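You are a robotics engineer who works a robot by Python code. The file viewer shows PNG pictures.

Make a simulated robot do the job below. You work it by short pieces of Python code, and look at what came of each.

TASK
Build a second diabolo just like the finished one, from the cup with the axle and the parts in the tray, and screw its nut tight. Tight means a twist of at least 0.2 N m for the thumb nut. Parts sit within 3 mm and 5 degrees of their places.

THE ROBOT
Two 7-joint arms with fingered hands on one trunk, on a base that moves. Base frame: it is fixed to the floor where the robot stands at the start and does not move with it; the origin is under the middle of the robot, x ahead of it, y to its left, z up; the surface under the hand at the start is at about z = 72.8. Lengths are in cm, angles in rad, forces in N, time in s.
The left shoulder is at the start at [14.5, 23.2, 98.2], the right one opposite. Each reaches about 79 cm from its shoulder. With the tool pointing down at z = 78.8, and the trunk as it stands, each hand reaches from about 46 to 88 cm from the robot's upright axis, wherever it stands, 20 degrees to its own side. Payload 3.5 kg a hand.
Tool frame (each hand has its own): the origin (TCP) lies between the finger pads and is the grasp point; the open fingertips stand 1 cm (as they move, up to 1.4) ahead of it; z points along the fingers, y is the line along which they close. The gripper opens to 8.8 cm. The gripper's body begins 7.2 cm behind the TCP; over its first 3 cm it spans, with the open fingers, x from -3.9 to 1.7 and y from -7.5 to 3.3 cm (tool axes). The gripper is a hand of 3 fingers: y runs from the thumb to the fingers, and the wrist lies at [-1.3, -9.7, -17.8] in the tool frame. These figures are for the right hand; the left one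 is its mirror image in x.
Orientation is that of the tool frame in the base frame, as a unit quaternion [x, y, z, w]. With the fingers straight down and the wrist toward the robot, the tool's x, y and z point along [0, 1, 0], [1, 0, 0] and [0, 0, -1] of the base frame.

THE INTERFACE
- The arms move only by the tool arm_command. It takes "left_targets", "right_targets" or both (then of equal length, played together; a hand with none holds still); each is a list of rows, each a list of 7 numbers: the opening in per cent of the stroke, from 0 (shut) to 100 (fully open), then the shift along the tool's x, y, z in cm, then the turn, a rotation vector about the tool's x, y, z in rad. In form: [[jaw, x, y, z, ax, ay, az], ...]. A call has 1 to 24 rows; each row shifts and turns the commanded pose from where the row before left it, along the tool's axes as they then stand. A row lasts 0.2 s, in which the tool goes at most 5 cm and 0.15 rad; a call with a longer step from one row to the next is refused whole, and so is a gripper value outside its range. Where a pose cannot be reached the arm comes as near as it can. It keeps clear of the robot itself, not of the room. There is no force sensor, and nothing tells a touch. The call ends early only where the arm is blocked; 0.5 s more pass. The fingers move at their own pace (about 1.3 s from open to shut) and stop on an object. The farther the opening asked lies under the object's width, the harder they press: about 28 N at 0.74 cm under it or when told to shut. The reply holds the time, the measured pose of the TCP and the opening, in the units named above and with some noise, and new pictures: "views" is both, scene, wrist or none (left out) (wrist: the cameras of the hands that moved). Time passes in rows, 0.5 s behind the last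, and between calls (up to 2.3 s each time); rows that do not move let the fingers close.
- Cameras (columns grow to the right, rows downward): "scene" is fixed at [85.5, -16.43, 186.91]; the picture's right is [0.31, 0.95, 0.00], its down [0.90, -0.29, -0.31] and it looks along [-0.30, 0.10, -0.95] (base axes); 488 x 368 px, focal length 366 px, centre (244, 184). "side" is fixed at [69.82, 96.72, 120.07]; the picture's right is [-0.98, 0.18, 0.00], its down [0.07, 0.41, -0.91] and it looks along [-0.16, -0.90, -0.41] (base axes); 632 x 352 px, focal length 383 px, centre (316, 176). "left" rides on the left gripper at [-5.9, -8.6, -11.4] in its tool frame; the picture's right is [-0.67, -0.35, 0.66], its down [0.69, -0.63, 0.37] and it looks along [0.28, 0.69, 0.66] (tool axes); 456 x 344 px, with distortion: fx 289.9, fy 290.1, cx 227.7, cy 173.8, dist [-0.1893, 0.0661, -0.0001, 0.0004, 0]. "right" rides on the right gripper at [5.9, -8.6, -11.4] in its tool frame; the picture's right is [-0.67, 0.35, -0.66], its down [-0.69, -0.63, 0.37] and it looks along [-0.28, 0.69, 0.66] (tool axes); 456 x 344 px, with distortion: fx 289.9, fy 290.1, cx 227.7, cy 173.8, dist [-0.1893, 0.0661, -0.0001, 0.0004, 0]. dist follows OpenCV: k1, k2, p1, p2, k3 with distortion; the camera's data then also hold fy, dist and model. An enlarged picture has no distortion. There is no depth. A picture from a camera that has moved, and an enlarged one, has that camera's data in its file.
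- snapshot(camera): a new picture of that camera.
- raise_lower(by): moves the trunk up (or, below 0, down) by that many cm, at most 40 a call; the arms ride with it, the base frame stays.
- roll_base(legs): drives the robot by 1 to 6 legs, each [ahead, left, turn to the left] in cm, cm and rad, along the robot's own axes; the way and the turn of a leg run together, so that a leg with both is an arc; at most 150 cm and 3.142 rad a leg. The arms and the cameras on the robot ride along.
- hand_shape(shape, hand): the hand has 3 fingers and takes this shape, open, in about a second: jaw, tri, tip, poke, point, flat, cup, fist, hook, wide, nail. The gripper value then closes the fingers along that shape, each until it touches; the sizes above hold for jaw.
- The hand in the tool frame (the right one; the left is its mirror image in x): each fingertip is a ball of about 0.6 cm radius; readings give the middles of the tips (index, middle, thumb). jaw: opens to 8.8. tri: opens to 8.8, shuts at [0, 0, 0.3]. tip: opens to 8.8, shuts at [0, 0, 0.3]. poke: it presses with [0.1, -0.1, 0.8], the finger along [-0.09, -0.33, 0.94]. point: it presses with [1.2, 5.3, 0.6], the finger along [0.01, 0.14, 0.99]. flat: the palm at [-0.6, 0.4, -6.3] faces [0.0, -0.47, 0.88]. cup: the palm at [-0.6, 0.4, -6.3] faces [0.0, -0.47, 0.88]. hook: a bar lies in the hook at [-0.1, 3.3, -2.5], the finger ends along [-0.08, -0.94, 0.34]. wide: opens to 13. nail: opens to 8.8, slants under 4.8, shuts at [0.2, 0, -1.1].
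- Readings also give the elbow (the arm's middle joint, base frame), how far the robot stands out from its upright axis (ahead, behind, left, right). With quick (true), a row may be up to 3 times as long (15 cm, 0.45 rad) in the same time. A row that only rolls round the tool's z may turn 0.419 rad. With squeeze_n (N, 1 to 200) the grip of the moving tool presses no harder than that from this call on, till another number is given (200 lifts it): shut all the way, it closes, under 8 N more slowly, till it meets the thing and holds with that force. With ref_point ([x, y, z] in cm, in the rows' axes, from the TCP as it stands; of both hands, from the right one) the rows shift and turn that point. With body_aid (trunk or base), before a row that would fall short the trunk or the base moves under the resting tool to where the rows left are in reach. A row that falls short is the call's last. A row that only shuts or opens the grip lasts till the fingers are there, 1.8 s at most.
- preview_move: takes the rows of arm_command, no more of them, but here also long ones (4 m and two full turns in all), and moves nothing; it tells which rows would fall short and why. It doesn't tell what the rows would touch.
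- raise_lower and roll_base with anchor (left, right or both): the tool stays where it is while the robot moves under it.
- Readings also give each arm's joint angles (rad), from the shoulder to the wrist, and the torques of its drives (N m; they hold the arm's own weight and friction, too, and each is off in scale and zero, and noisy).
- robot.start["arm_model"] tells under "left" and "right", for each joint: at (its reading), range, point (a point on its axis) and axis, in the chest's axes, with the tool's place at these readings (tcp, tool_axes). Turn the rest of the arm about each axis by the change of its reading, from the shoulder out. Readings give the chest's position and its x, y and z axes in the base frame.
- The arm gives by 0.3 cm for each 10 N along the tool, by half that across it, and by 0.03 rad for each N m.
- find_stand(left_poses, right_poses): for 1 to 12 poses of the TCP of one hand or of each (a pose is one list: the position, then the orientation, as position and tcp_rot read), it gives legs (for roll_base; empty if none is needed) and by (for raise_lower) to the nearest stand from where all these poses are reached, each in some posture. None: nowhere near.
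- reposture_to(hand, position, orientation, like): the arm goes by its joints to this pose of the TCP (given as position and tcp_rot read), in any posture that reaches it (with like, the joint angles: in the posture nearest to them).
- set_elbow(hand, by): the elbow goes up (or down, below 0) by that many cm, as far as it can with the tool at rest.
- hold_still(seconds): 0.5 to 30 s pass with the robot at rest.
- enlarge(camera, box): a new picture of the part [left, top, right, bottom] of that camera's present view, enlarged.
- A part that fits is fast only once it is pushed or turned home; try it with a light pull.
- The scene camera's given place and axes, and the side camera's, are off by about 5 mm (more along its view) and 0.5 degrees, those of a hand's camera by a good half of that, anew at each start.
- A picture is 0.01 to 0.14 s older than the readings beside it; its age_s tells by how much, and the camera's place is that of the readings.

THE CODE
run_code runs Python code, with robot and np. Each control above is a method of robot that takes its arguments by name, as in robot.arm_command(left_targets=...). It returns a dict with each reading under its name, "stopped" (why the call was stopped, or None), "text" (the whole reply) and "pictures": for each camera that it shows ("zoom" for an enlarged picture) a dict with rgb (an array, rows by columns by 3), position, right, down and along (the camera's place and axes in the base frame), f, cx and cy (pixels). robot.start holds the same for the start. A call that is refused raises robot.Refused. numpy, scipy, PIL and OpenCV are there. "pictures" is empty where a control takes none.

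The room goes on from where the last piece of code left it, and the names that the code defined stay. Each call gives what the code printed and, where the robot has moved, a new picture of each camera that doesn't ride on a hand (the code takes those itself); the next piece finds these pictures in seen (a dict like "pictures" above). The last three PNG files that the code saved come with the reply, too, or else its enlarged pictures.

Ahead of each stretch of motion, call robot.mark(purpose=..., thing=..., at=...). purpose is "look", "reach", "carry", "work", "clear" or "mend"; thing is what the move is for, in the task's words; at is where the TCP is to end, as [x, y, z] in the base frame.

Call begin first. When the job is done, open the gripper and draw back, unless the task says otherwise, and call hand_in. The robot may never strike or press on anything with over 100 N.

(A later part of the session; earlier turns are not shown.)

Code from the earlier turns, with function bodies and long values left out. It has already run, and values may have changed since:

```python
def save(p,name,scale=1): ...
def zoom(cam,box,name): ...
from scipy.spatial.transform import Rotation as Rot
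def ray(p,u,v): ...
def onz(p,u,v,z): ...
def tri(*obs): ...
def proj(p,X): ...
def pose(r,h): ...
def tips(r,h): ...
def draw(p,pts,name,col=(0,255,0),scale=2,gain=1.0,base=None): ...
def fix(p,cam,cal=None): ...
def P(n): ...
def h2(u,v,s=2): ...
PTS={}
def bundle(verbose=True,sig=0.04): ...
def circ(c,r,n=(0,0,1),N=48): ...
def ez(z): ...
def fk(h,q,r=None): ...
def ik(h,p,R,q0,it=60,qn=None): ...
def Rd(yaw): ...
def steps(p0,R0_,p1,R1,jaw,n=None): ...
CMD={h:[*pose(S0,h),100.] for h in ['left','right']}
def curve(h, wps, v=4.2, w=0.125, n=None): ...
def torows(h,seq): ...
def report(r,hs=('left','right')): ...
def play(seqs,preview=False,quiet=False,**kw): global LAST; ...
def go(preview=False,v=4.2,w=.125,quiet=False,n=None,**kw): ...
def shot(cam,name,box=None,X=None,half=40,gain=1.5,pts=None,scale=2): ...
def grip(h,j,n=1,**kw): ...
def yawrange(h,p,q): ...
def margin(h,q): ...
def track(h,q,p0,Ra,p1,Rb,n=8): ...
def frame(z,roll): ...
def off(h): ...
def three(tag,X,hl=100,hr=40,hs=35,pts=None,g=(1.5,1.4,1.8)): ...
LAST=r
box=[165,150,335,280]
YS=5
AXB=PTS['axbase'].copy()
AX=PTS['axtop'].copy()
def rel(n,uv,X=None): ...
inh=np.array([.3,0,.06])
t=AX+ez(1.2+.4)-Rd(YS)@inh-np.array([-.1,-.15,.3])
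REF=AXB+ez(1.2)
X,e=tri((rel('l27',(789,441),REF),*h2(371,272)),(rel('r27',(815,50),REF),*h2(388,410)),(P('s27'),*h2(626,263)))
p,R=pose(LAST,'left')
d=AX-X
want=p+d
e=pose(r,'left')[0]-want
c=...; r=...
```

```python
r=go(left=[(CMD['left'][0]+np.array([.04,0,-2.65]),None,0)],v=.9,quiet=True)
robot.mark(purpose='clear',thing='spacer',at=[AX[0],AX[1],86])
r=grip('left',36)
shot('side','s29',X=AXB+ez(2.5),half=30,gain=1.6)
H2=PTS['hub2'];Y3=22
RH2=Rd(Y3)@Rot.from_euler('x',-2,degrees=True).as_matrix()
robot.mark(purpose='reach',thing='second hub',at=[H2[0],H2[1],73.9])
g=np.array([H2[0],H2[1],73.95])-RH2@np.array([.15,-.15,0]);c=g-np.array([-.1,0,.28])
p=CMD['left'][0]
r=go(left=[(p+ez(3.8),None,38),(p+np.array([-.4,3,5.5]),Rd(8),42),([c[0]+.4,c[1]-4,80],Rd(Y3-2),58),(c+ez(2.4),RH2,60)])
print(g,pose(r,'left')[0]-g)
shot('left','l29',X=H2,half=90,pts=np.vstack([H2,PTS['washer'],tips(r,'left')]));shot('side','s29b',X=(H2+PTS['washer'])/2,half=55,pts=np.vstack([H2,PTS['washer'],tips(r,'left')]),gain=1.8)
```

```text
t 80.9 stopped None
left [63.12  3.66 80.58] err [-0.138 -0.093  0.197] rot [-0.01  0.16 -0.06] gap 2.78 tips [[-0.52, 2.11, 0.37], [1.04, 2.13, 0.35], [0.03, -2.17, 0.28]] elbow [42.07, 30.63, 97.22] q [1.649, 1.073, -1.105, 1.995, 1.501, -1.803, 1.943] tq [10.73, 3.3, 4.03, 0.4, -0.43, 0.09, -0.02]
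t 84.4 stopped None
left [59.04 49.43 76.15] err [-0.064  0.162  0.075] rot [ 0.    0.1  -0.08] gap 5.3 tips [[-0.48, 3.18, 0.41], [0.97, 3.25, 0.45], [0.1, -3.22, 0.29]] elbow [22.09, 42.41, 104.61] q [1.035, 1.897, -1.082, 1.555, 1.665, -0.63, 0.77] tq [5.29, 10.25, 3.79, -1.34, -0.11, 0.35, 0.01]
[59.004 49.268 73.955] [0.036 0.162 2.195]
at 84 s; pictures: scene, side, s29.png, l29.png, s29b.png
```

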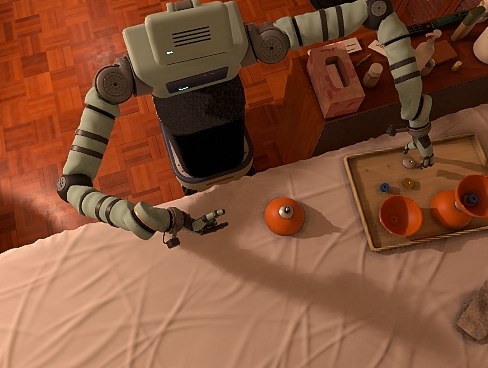

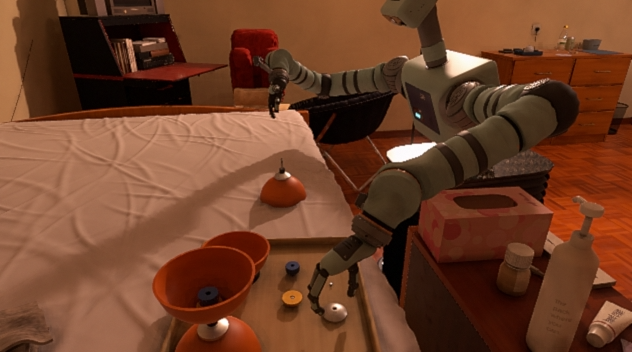

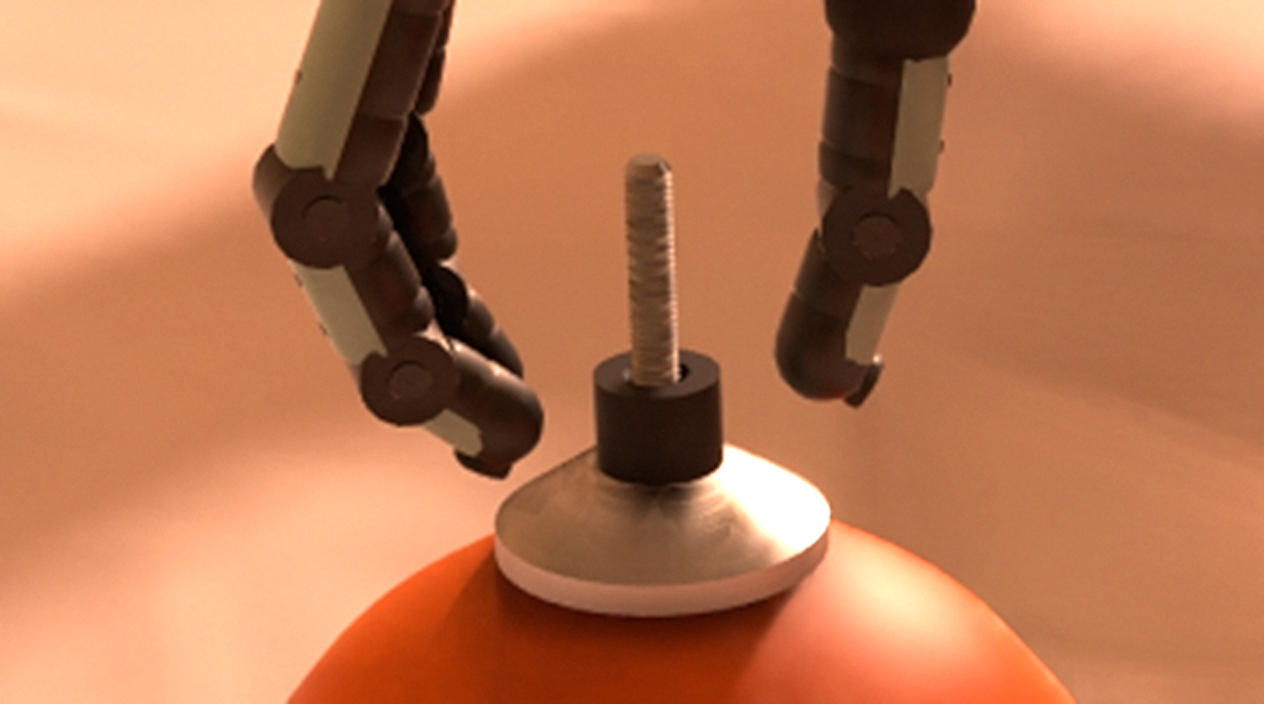

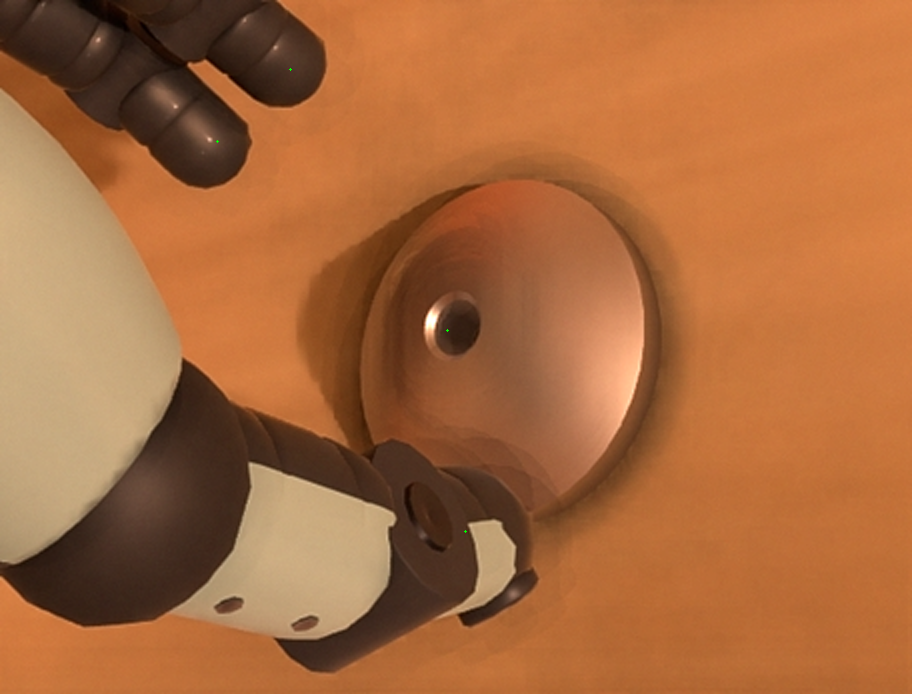

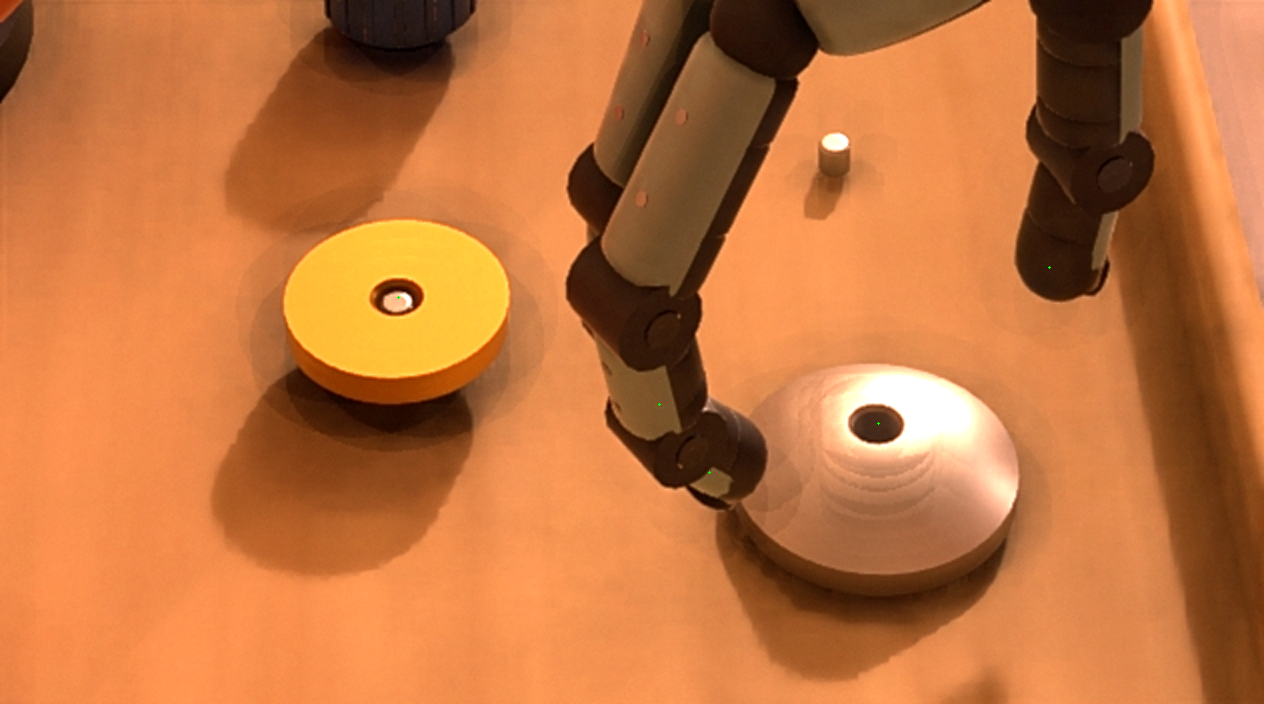

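```python
H2,e=tri((P('l29'),*h2(452,326)),(P('s29b'),*h2(876,424)));print(H2,e)
g=np.array([H2[0],H2[1],73.85])-RH2@np.array([.15,-.15,0])*[1,1,0];c=g-off('left')*[1,.5,0]-ez(.22)
r=go(left=[(c+ez(1.3),None,58),(c,None,58)],v=1.0);print(pose(r,'left')[0]-g,tips(r,'left'))
shot('side','s30a',X=H2,half=45,gain=1.8)
r=grip('left',0,squeeze_n=4);print(tips(r,'left'))
shot('left','l30',box=box);shot('side','s30',X=H2,half=45,gain=1.8)
```

```text
[58.844 49.308 74.13 ] [0.018 0.018]
t 86.1 stopped None
left [58.97 49.31 73.79] err [-0.133  0.166  0.16 ] rot [ 0.    0.1  -0.08] gap 5.2 tips [[-0.48, 3.13, 0.42], [0.97, 3.25, 0.45], [0.06, -3.17, 0.24]] elbow [22.63, 42.58, 103.35] q [1.005, 1.862, -1.096, 1.55, 1.587, -0.583, 0.815] tq [4.54, 10.01, 3.42, -1.35, -0.06, 0.45, 0.05]
[-0.069  0.085 -0.06 ] [[62.064 50.038 73.474]
 [61.635 51.428 73.449]
 [56.016 48.186 73.445]]
t 87.4 stopped None
left [58.89 49.21 73.9 ] err [-0.213  0.066  0.27 ] rot [ 0.    0.1  -0.08] gap 3.13 tips [[-0.55, 1.91, 0.29], [0.87, 1.94, 0.32], [-0.01, -2.54, 0.13]] elbow [22.92, 42.28, 103.49] q [1.007, 1.862, -1.094, 1.55, 1.585, -0.585, 0.817] tq [4.48, 9.33, 3.3, -1.18, 0.1, 0.2, 0.03]
[[60.875 49.416 73.673]
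 [60.374 50.745 73.645]
 [56.543 48.255 73.686]]
at 87 s; pictures: scene, side, s30a.png, l30.png, s30.png
```

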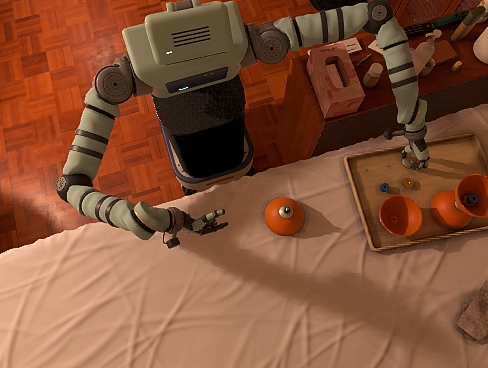

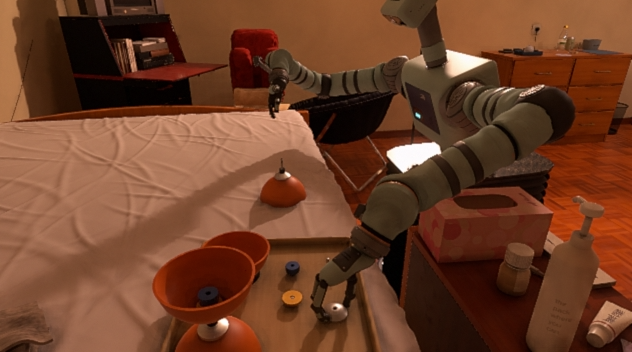

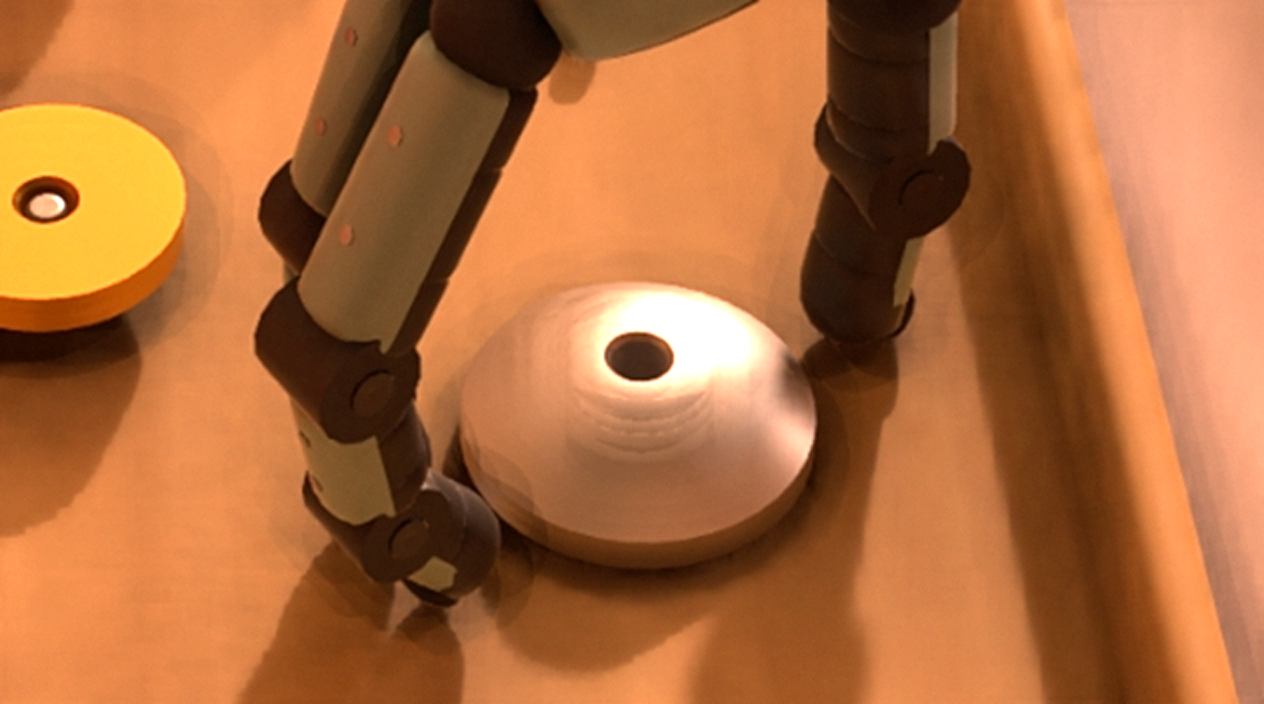

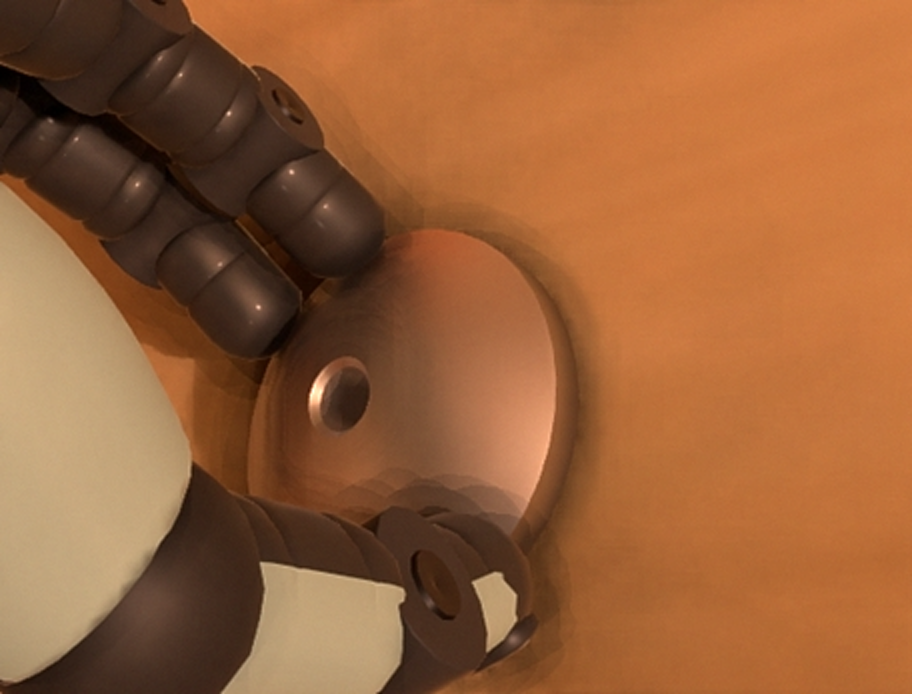

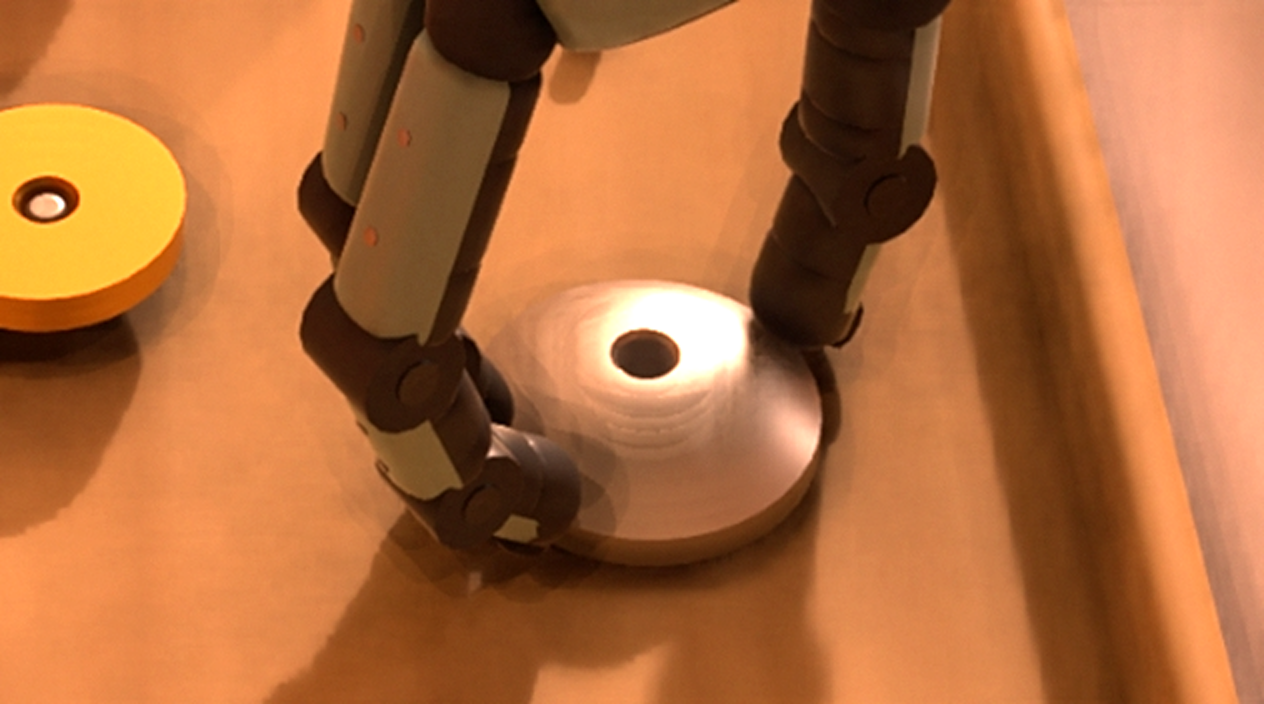

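```python
robot.mark(purpose='mend',thing='second hub',at=[H2[0],H2[1],73.6])
r=grip('left',57,quiet=True)
c=CMD['left'][0]+np.array([.08,-.05,0])
r=play({'left':[(c-ez(.25),CMD['left'][1],57),(c-ez(.5),CMD['left'][1],57)]});print(tips(r,'left'))
shot('side','s31a',X=H2,half=45,gain=1.8)
```

```text
t 89.6 stopped None
left [58.9  49.04 73.75] err [-0.283 -0.054  0.62 ] rot [-0.15  0.48 -0.14] gap 4.89 tips [[-0.55, 2.98, 0.3], [0.86, 3.12, 0.38], [0.06, -3.17, 0.17]] elbow [22.77, 42.4, 103.57] q [1.007, 1.854, -1.094, 1.543, 1.59, -0.592, 0.813] tq [1.7, 6.17, 1.28, -0.33, 0.27, -0.02, -0.03]
[[61.877 49.642 73.527]
 [61.484 51.003 73.452]
 [55.941 47.918 73.497]]
at 90 s; pictures: scene, side, s31a.png
```

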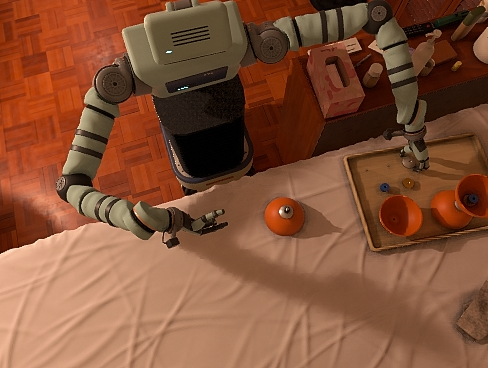

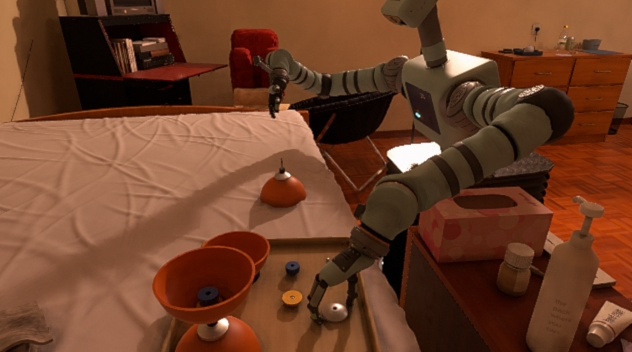

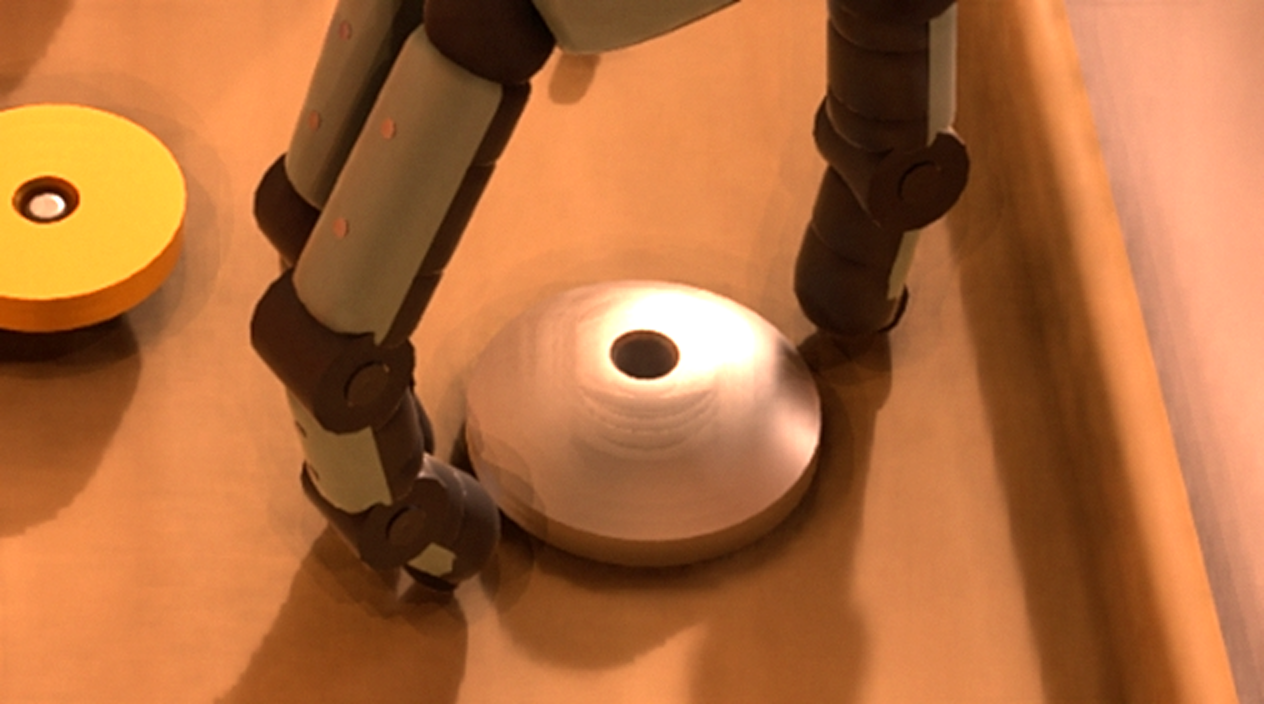

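```python
r=grip('left',0,squeeze_n=3);print(tips(r,'left'))
shot('left','l32a',box=box)
c=CMD['left'][0]
r=play({'left':[(c+ez(z),CMD['left'][1],0) for z in (.45,.9)]});print(tips(r,'left'))
shot('left','l32',box=box);shot('side','s32',X=H2,half=45,gain=1.8)
```

```text
t 94.7 stopped None
left [58.87 49.05 73.77] err [-0.313 -0.044  0.64 ] rot [-0.06  0.42 -0.08] gap 3.79 tips [[-0.53, 2.1, 0.26], [0.9, 2.23, 0.29], [0.16, -3.06, 0.28]] elbow [22.77, 42.4, 103.57] q [1.005, 1.855, -1.094, 1.545, 1.588, -0.588, 0.813] tq [2.21, 6.34, 1.52, -0.52, 0.19, -0.12, -0.05]
[[61.022 49.345 73.567]
 [60.609 50.721 73.544]
 [55.98  48.06  73.406]]
t 97.3 stopped None
left [58.96 49.13 74.31] err [-0.223  0.036  0.28 ] rot [-0.09  0.17 -0.14] gap 2.87 tips [[-0.53, 1.68, 0.28], [0.83, 1.88, 0.33], [0.01, -2.3, 0.37]] elbow [22.77, 42.45, 103.83] q [1.007, 1.866, -1.089, 1.555, 1.59, -0.592, 0.819] tq [4.73, 9.26, 3.3, -1.93, -0.01, 0.28, 0.03]
[[60.724 49.266 74.083]
 [60.405 50.604 74.039]
 [56.834 48.288 73.867]]
at 97 s; pictures: scene, side, l32a.png, l32.png, s32.png
```

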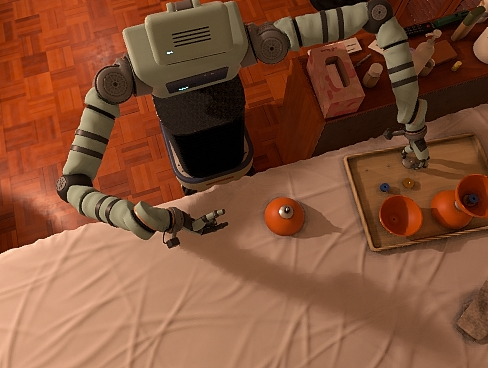

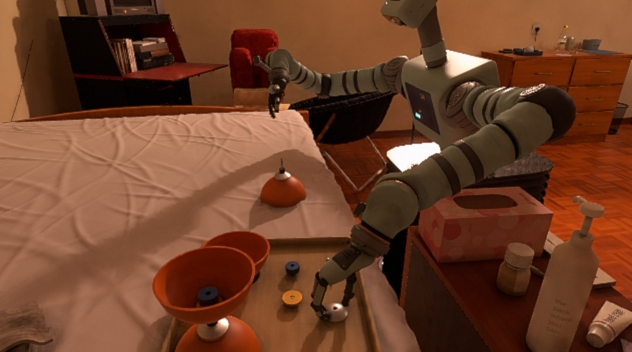

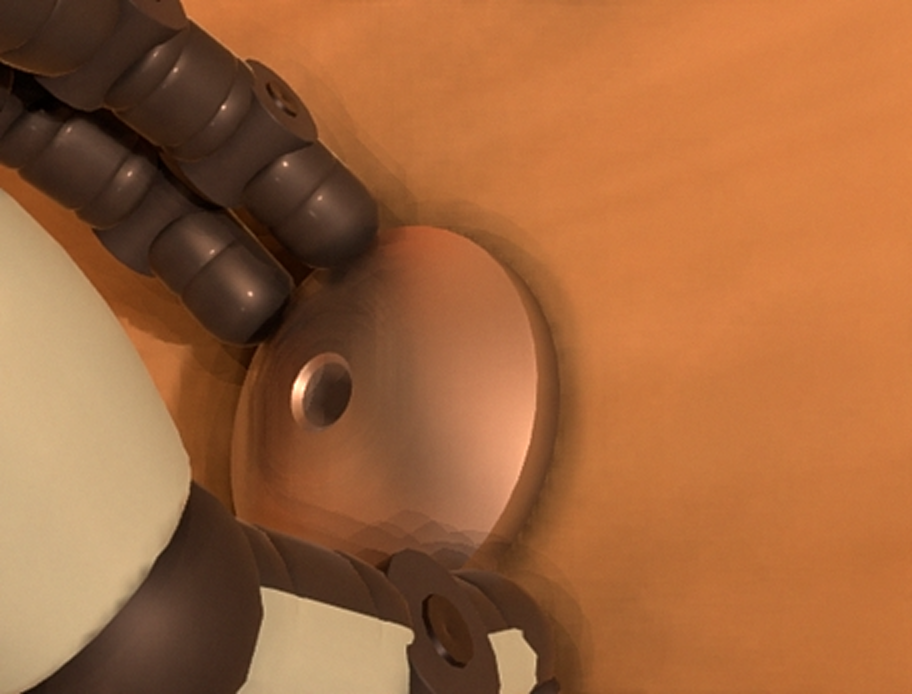

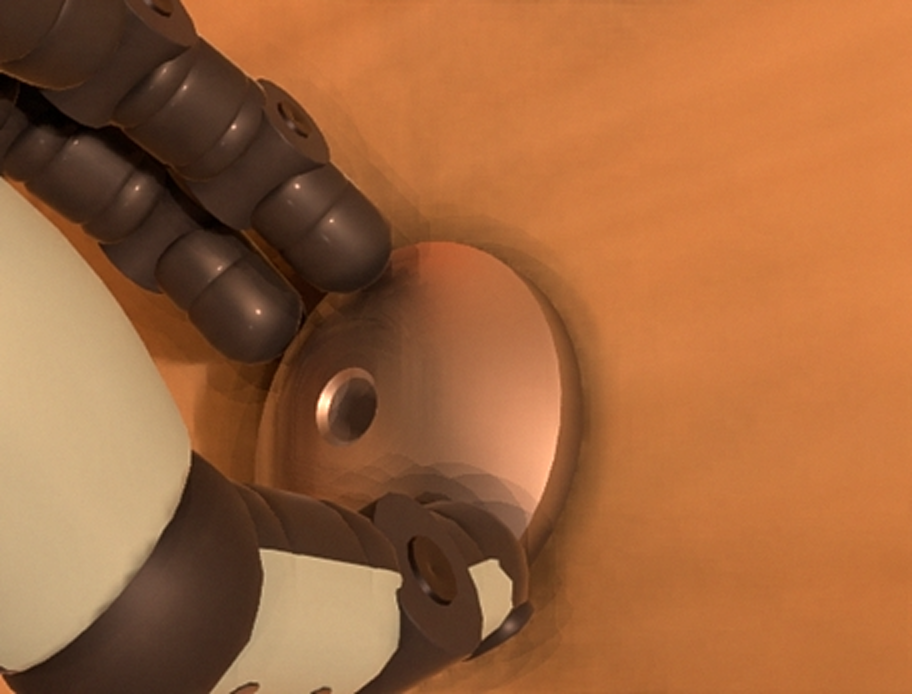

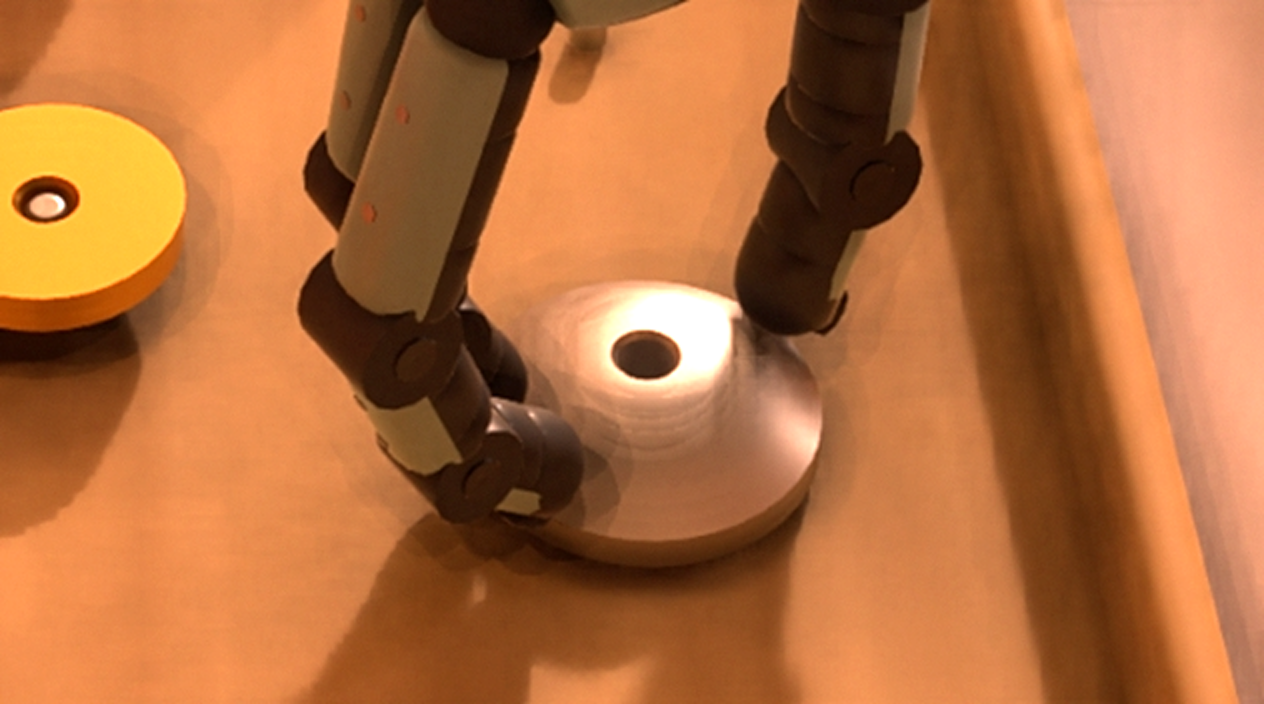

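```python
H2,e=tri((P('l32'),*h2(346,406)),(P('s32'),*h2(646,355)));print(H2,e)
Y3=20;g=np.array([H2[0],H2[1],72.62])-Rd(Y3)@np.array([-.05,-.03,0]);c=g-np.array([-.2,.05,.2])
r=go(left=[([c[0],c[1],76.2],Rd(Y3),100)],v=1.5,quiet=True)
r=robot.hand_shape(shape='nail',hand='left');LAST=r
r=go(left=[(c+ez(2.2),None,54),(c+ez(.25),None,54)],v=.8);print(pose(r,'left')[0]-g)
shot('left','l33',X=H2,half=100,pts=np.vstack([H2,tips(r,'left')]));shot('side','s33',X=H2,half=45,gain=1.8)
```

```text
[58.804 49.232 74.107] [0.083 0.083]
t 101.5 stopped None
left [58.97 49.21 72.71] err [-0.045 -0.029  0.04 ] rot [0.   0.   0.04] gap 4.81 tips [[-0.04, 2.96, -0.97], [0.84, -0.28, -3.96], [-0.02, -3.06, -0.85]] elbow [23.1, 42.22, 102.91] q [0.991, 1.834, -1.086, 1.508, 1.677, -0.593, 0.696] tq [4.97, 10.18, 3.44, -1.55, -0.12, 0.48, 0.0]
[ 0.155 -0.079  0.09 ]
at 101 s; pictures: scene, side, l33.png, s33.png
```

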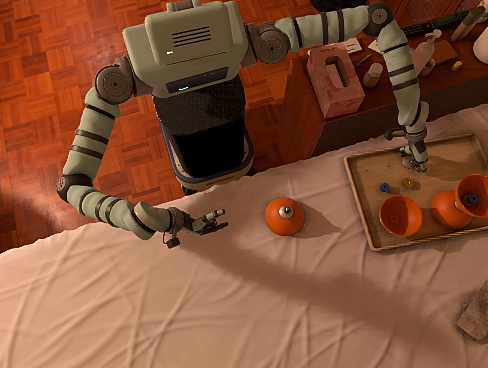

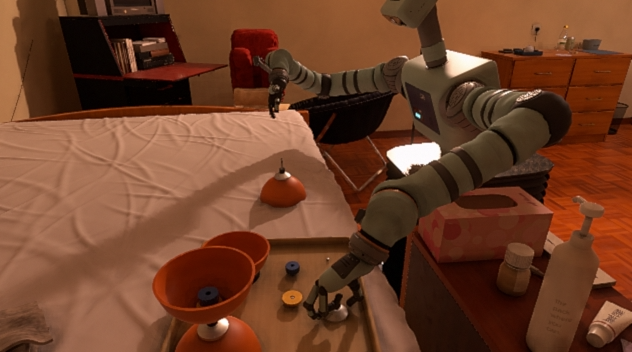

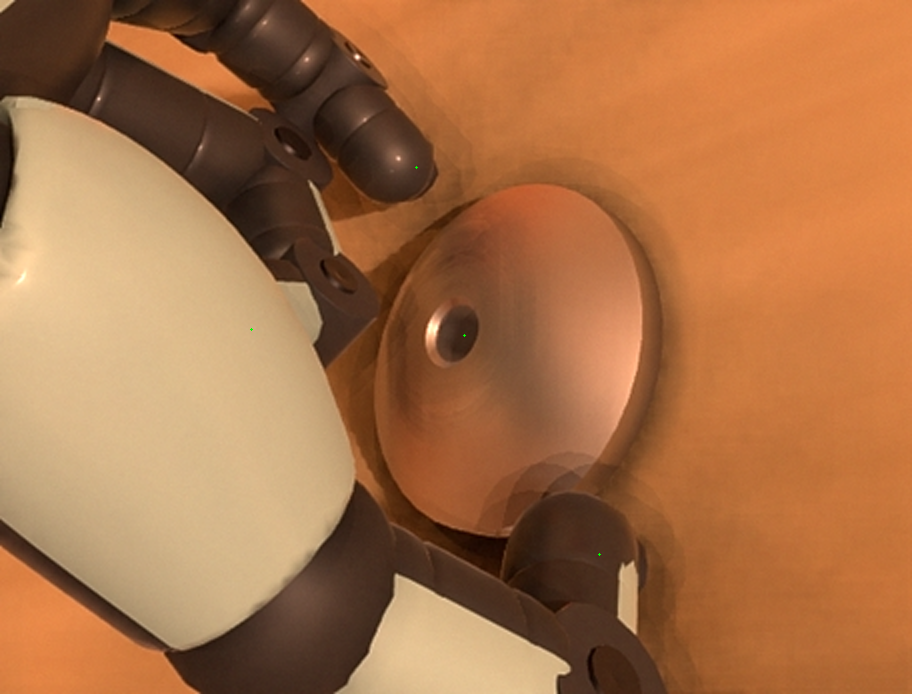

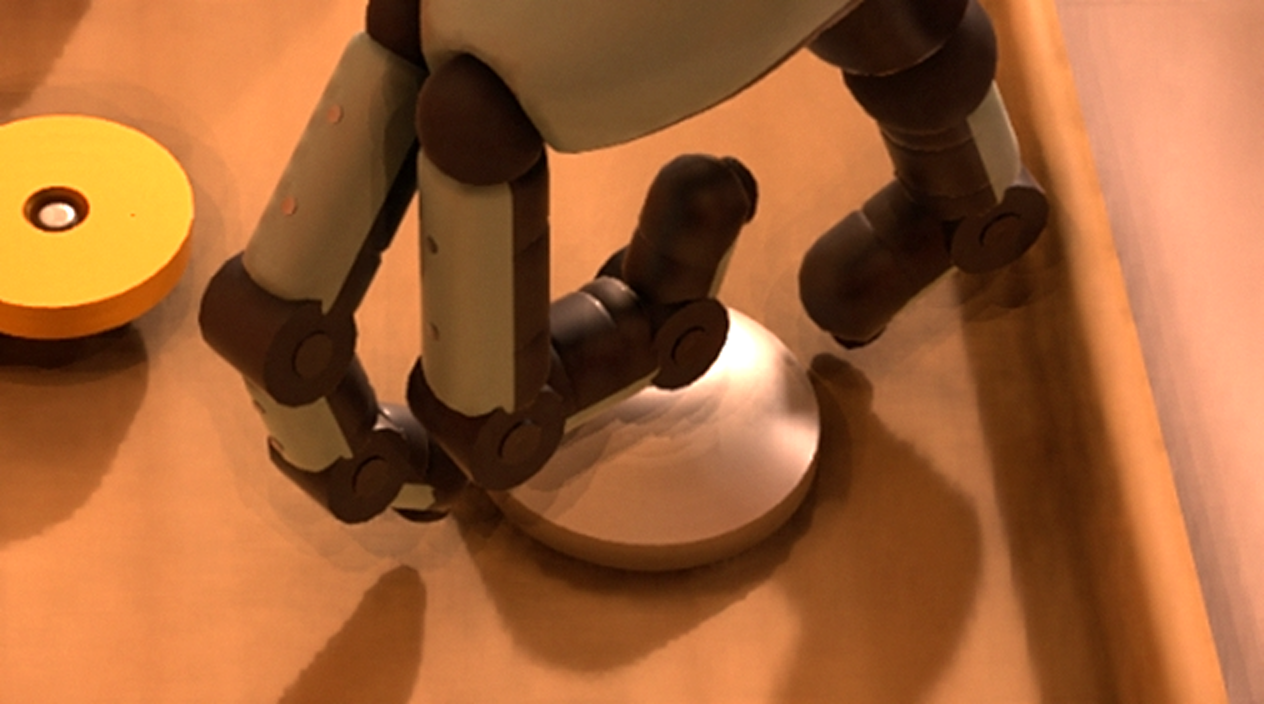

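```python
W=PTS['washer'];R=CMD['left'][1]
robot.mark(purpose='carry',thing='second hub',at=[W[0],W[1],73.8])
c=CMD['left'][0]+np.array([-.05,.05,-.5])
d=np.array([W[0]-58.80,W[1]-49.27,0])
seq=[(c+ez(.2),R,54),(c,R,54),(c,R,0)]+[(c+d*f+ez(z),R,0) for f,z in [(0,.75),(0,1.55),(.17,2.05),(.55,2.1),(.9,2.0),(1,1.7),(1,1.4)]]
r=play({'left':seq},squeeze_n=5)
shot('side','s34',X=W,half=55,gain=1.8);shot('left','l34',box=[130,120,350,290]);shot('right','r34',X=W,half=30)
```

```text
t 104.8 stopped None
left [65.41 45.35 73.86] err [-0.161 -0.147  0.29 ] rot [ 0.09 -0.07  0.04] gap 3.44 tips [[-0.1, 2.33, -1.16], [0.79, -0.24, -4.48], [0.05, -2.47, -1.09]] elbow [27.85, 41.76, 99.88] q [1.232, 1.656, -1.131, 1.396, 1.606, -0.812, 0.826] tq [6.09, 7.45, 3.2, -0.82, -0.03, 0.37, 0.01]
at 105 s; pictures: scene, side, s34.png, l34.png, r34.png
```

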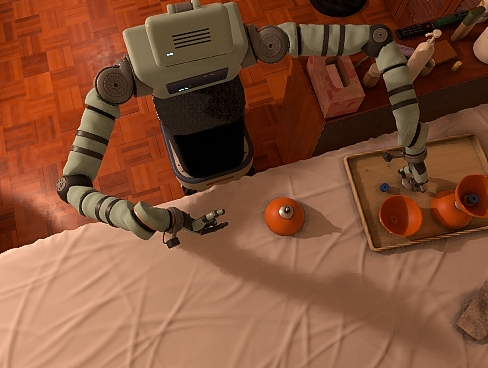

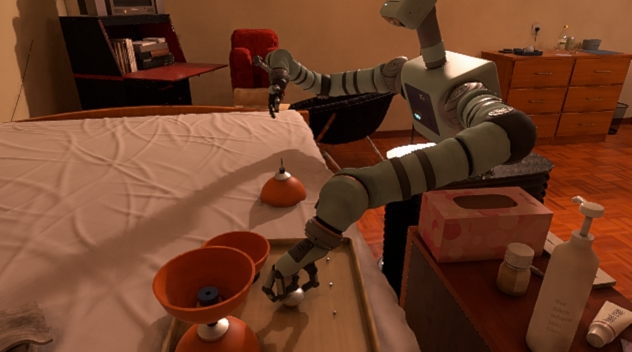

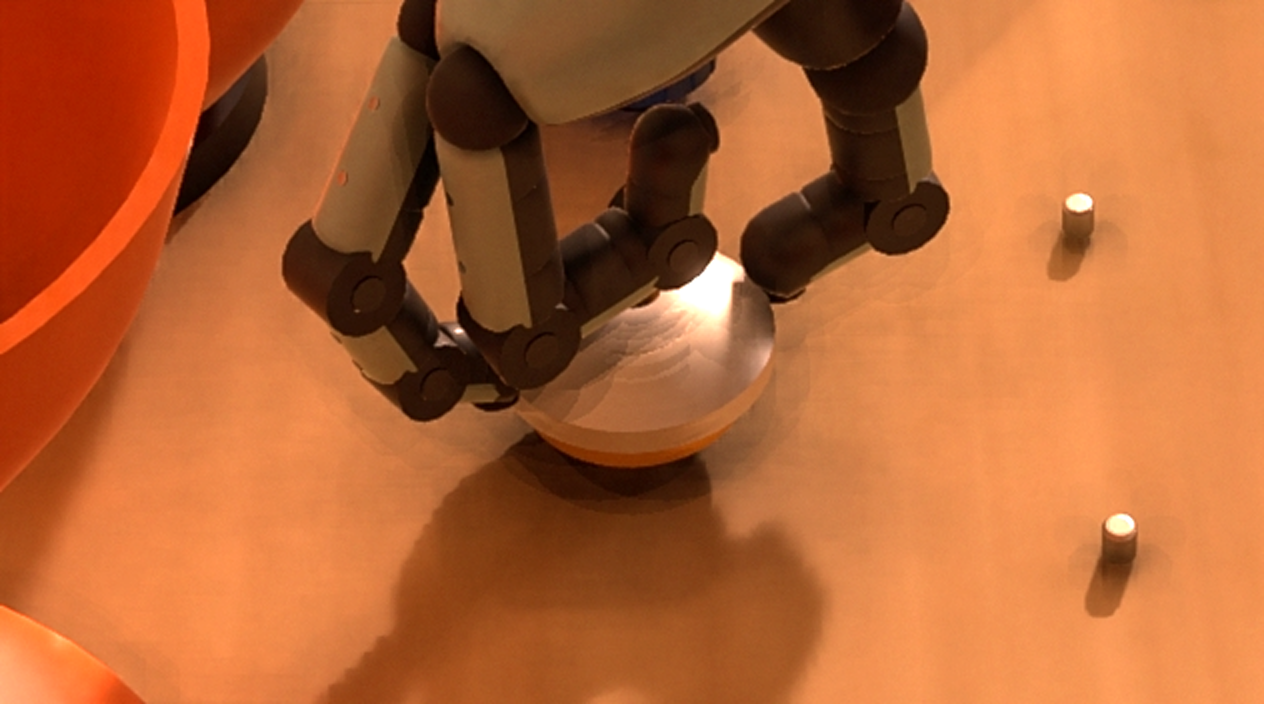

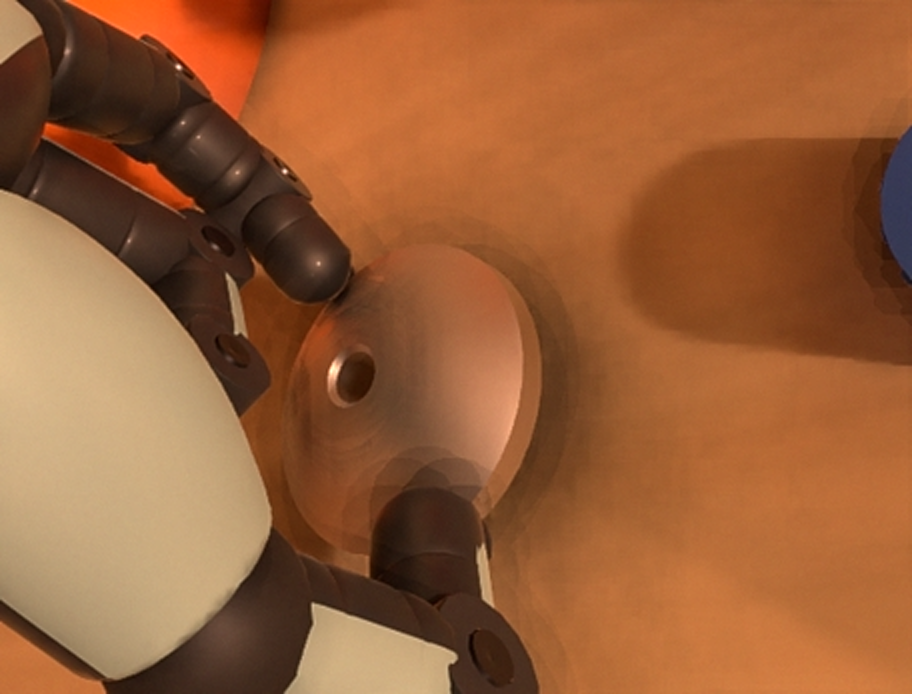

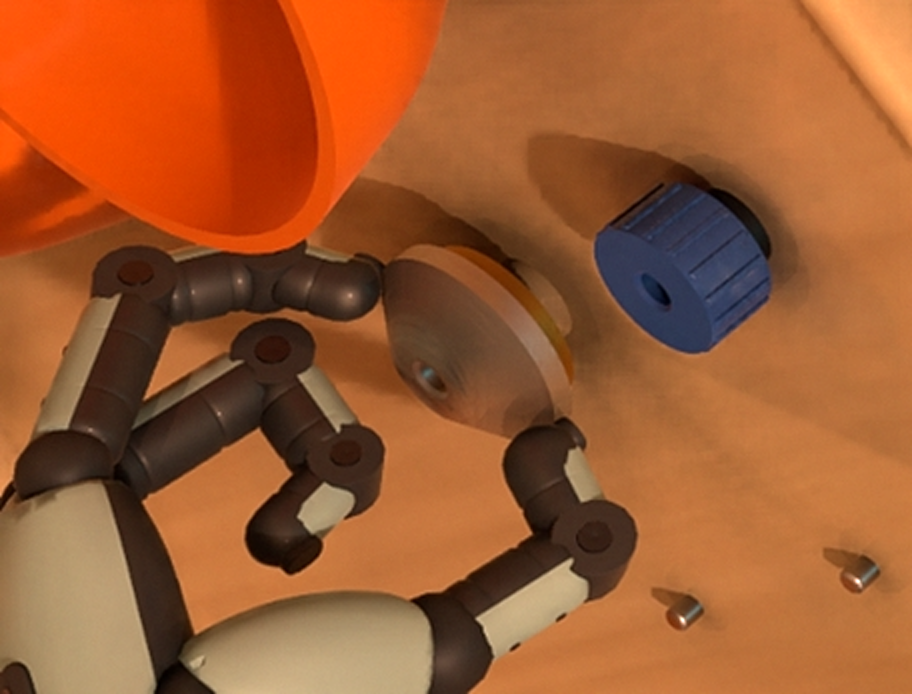

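```python
robot.mark(purpose='reach',thing='second hub',at=[W[0],W[1],74.7])
c=CMD['left'][0];R=CMD['left'][1]
r=play({'left':[(c,R,54),(c+ez(.8),R,54),(c+ez(2.2),R,54),(c+ez(3.4),R,54),(c+ez(3.8),R,54)]},quiet=True)
r=robot.hand_shape(shape='jaw',hand='left');LAST=r;CMD['left'][2]=100;report(r,['left'])
HW=W+ez(1.2)
three('35',HW,pts=np.vstack([HW,circ(HW-ez(.8),2.1)]),hl=80,hr=30,hs=45)
```

```text
t 107.9 stopped None
left [65.35 45.42 77.47] err [-0.221 -0.077  0.1  ] rot [0.   0.   0.04] gap 7.92 tips [[-0.32, 4.74, 0.32], [0.9, 4.5, 0.37], [-0.11, -4.8, 0.08]] elbow [27.36, 41.8, 101.23] q [1.276, 1.698, -1.096, 1.412, 1.677, -0.904, 0.806] tq [6.98, 7.85, 3.93, -0.84, -0.09, 0.42, 0.04]
at 108 s; pictures: scene, side, l35.png, r35.png, s35.png
```

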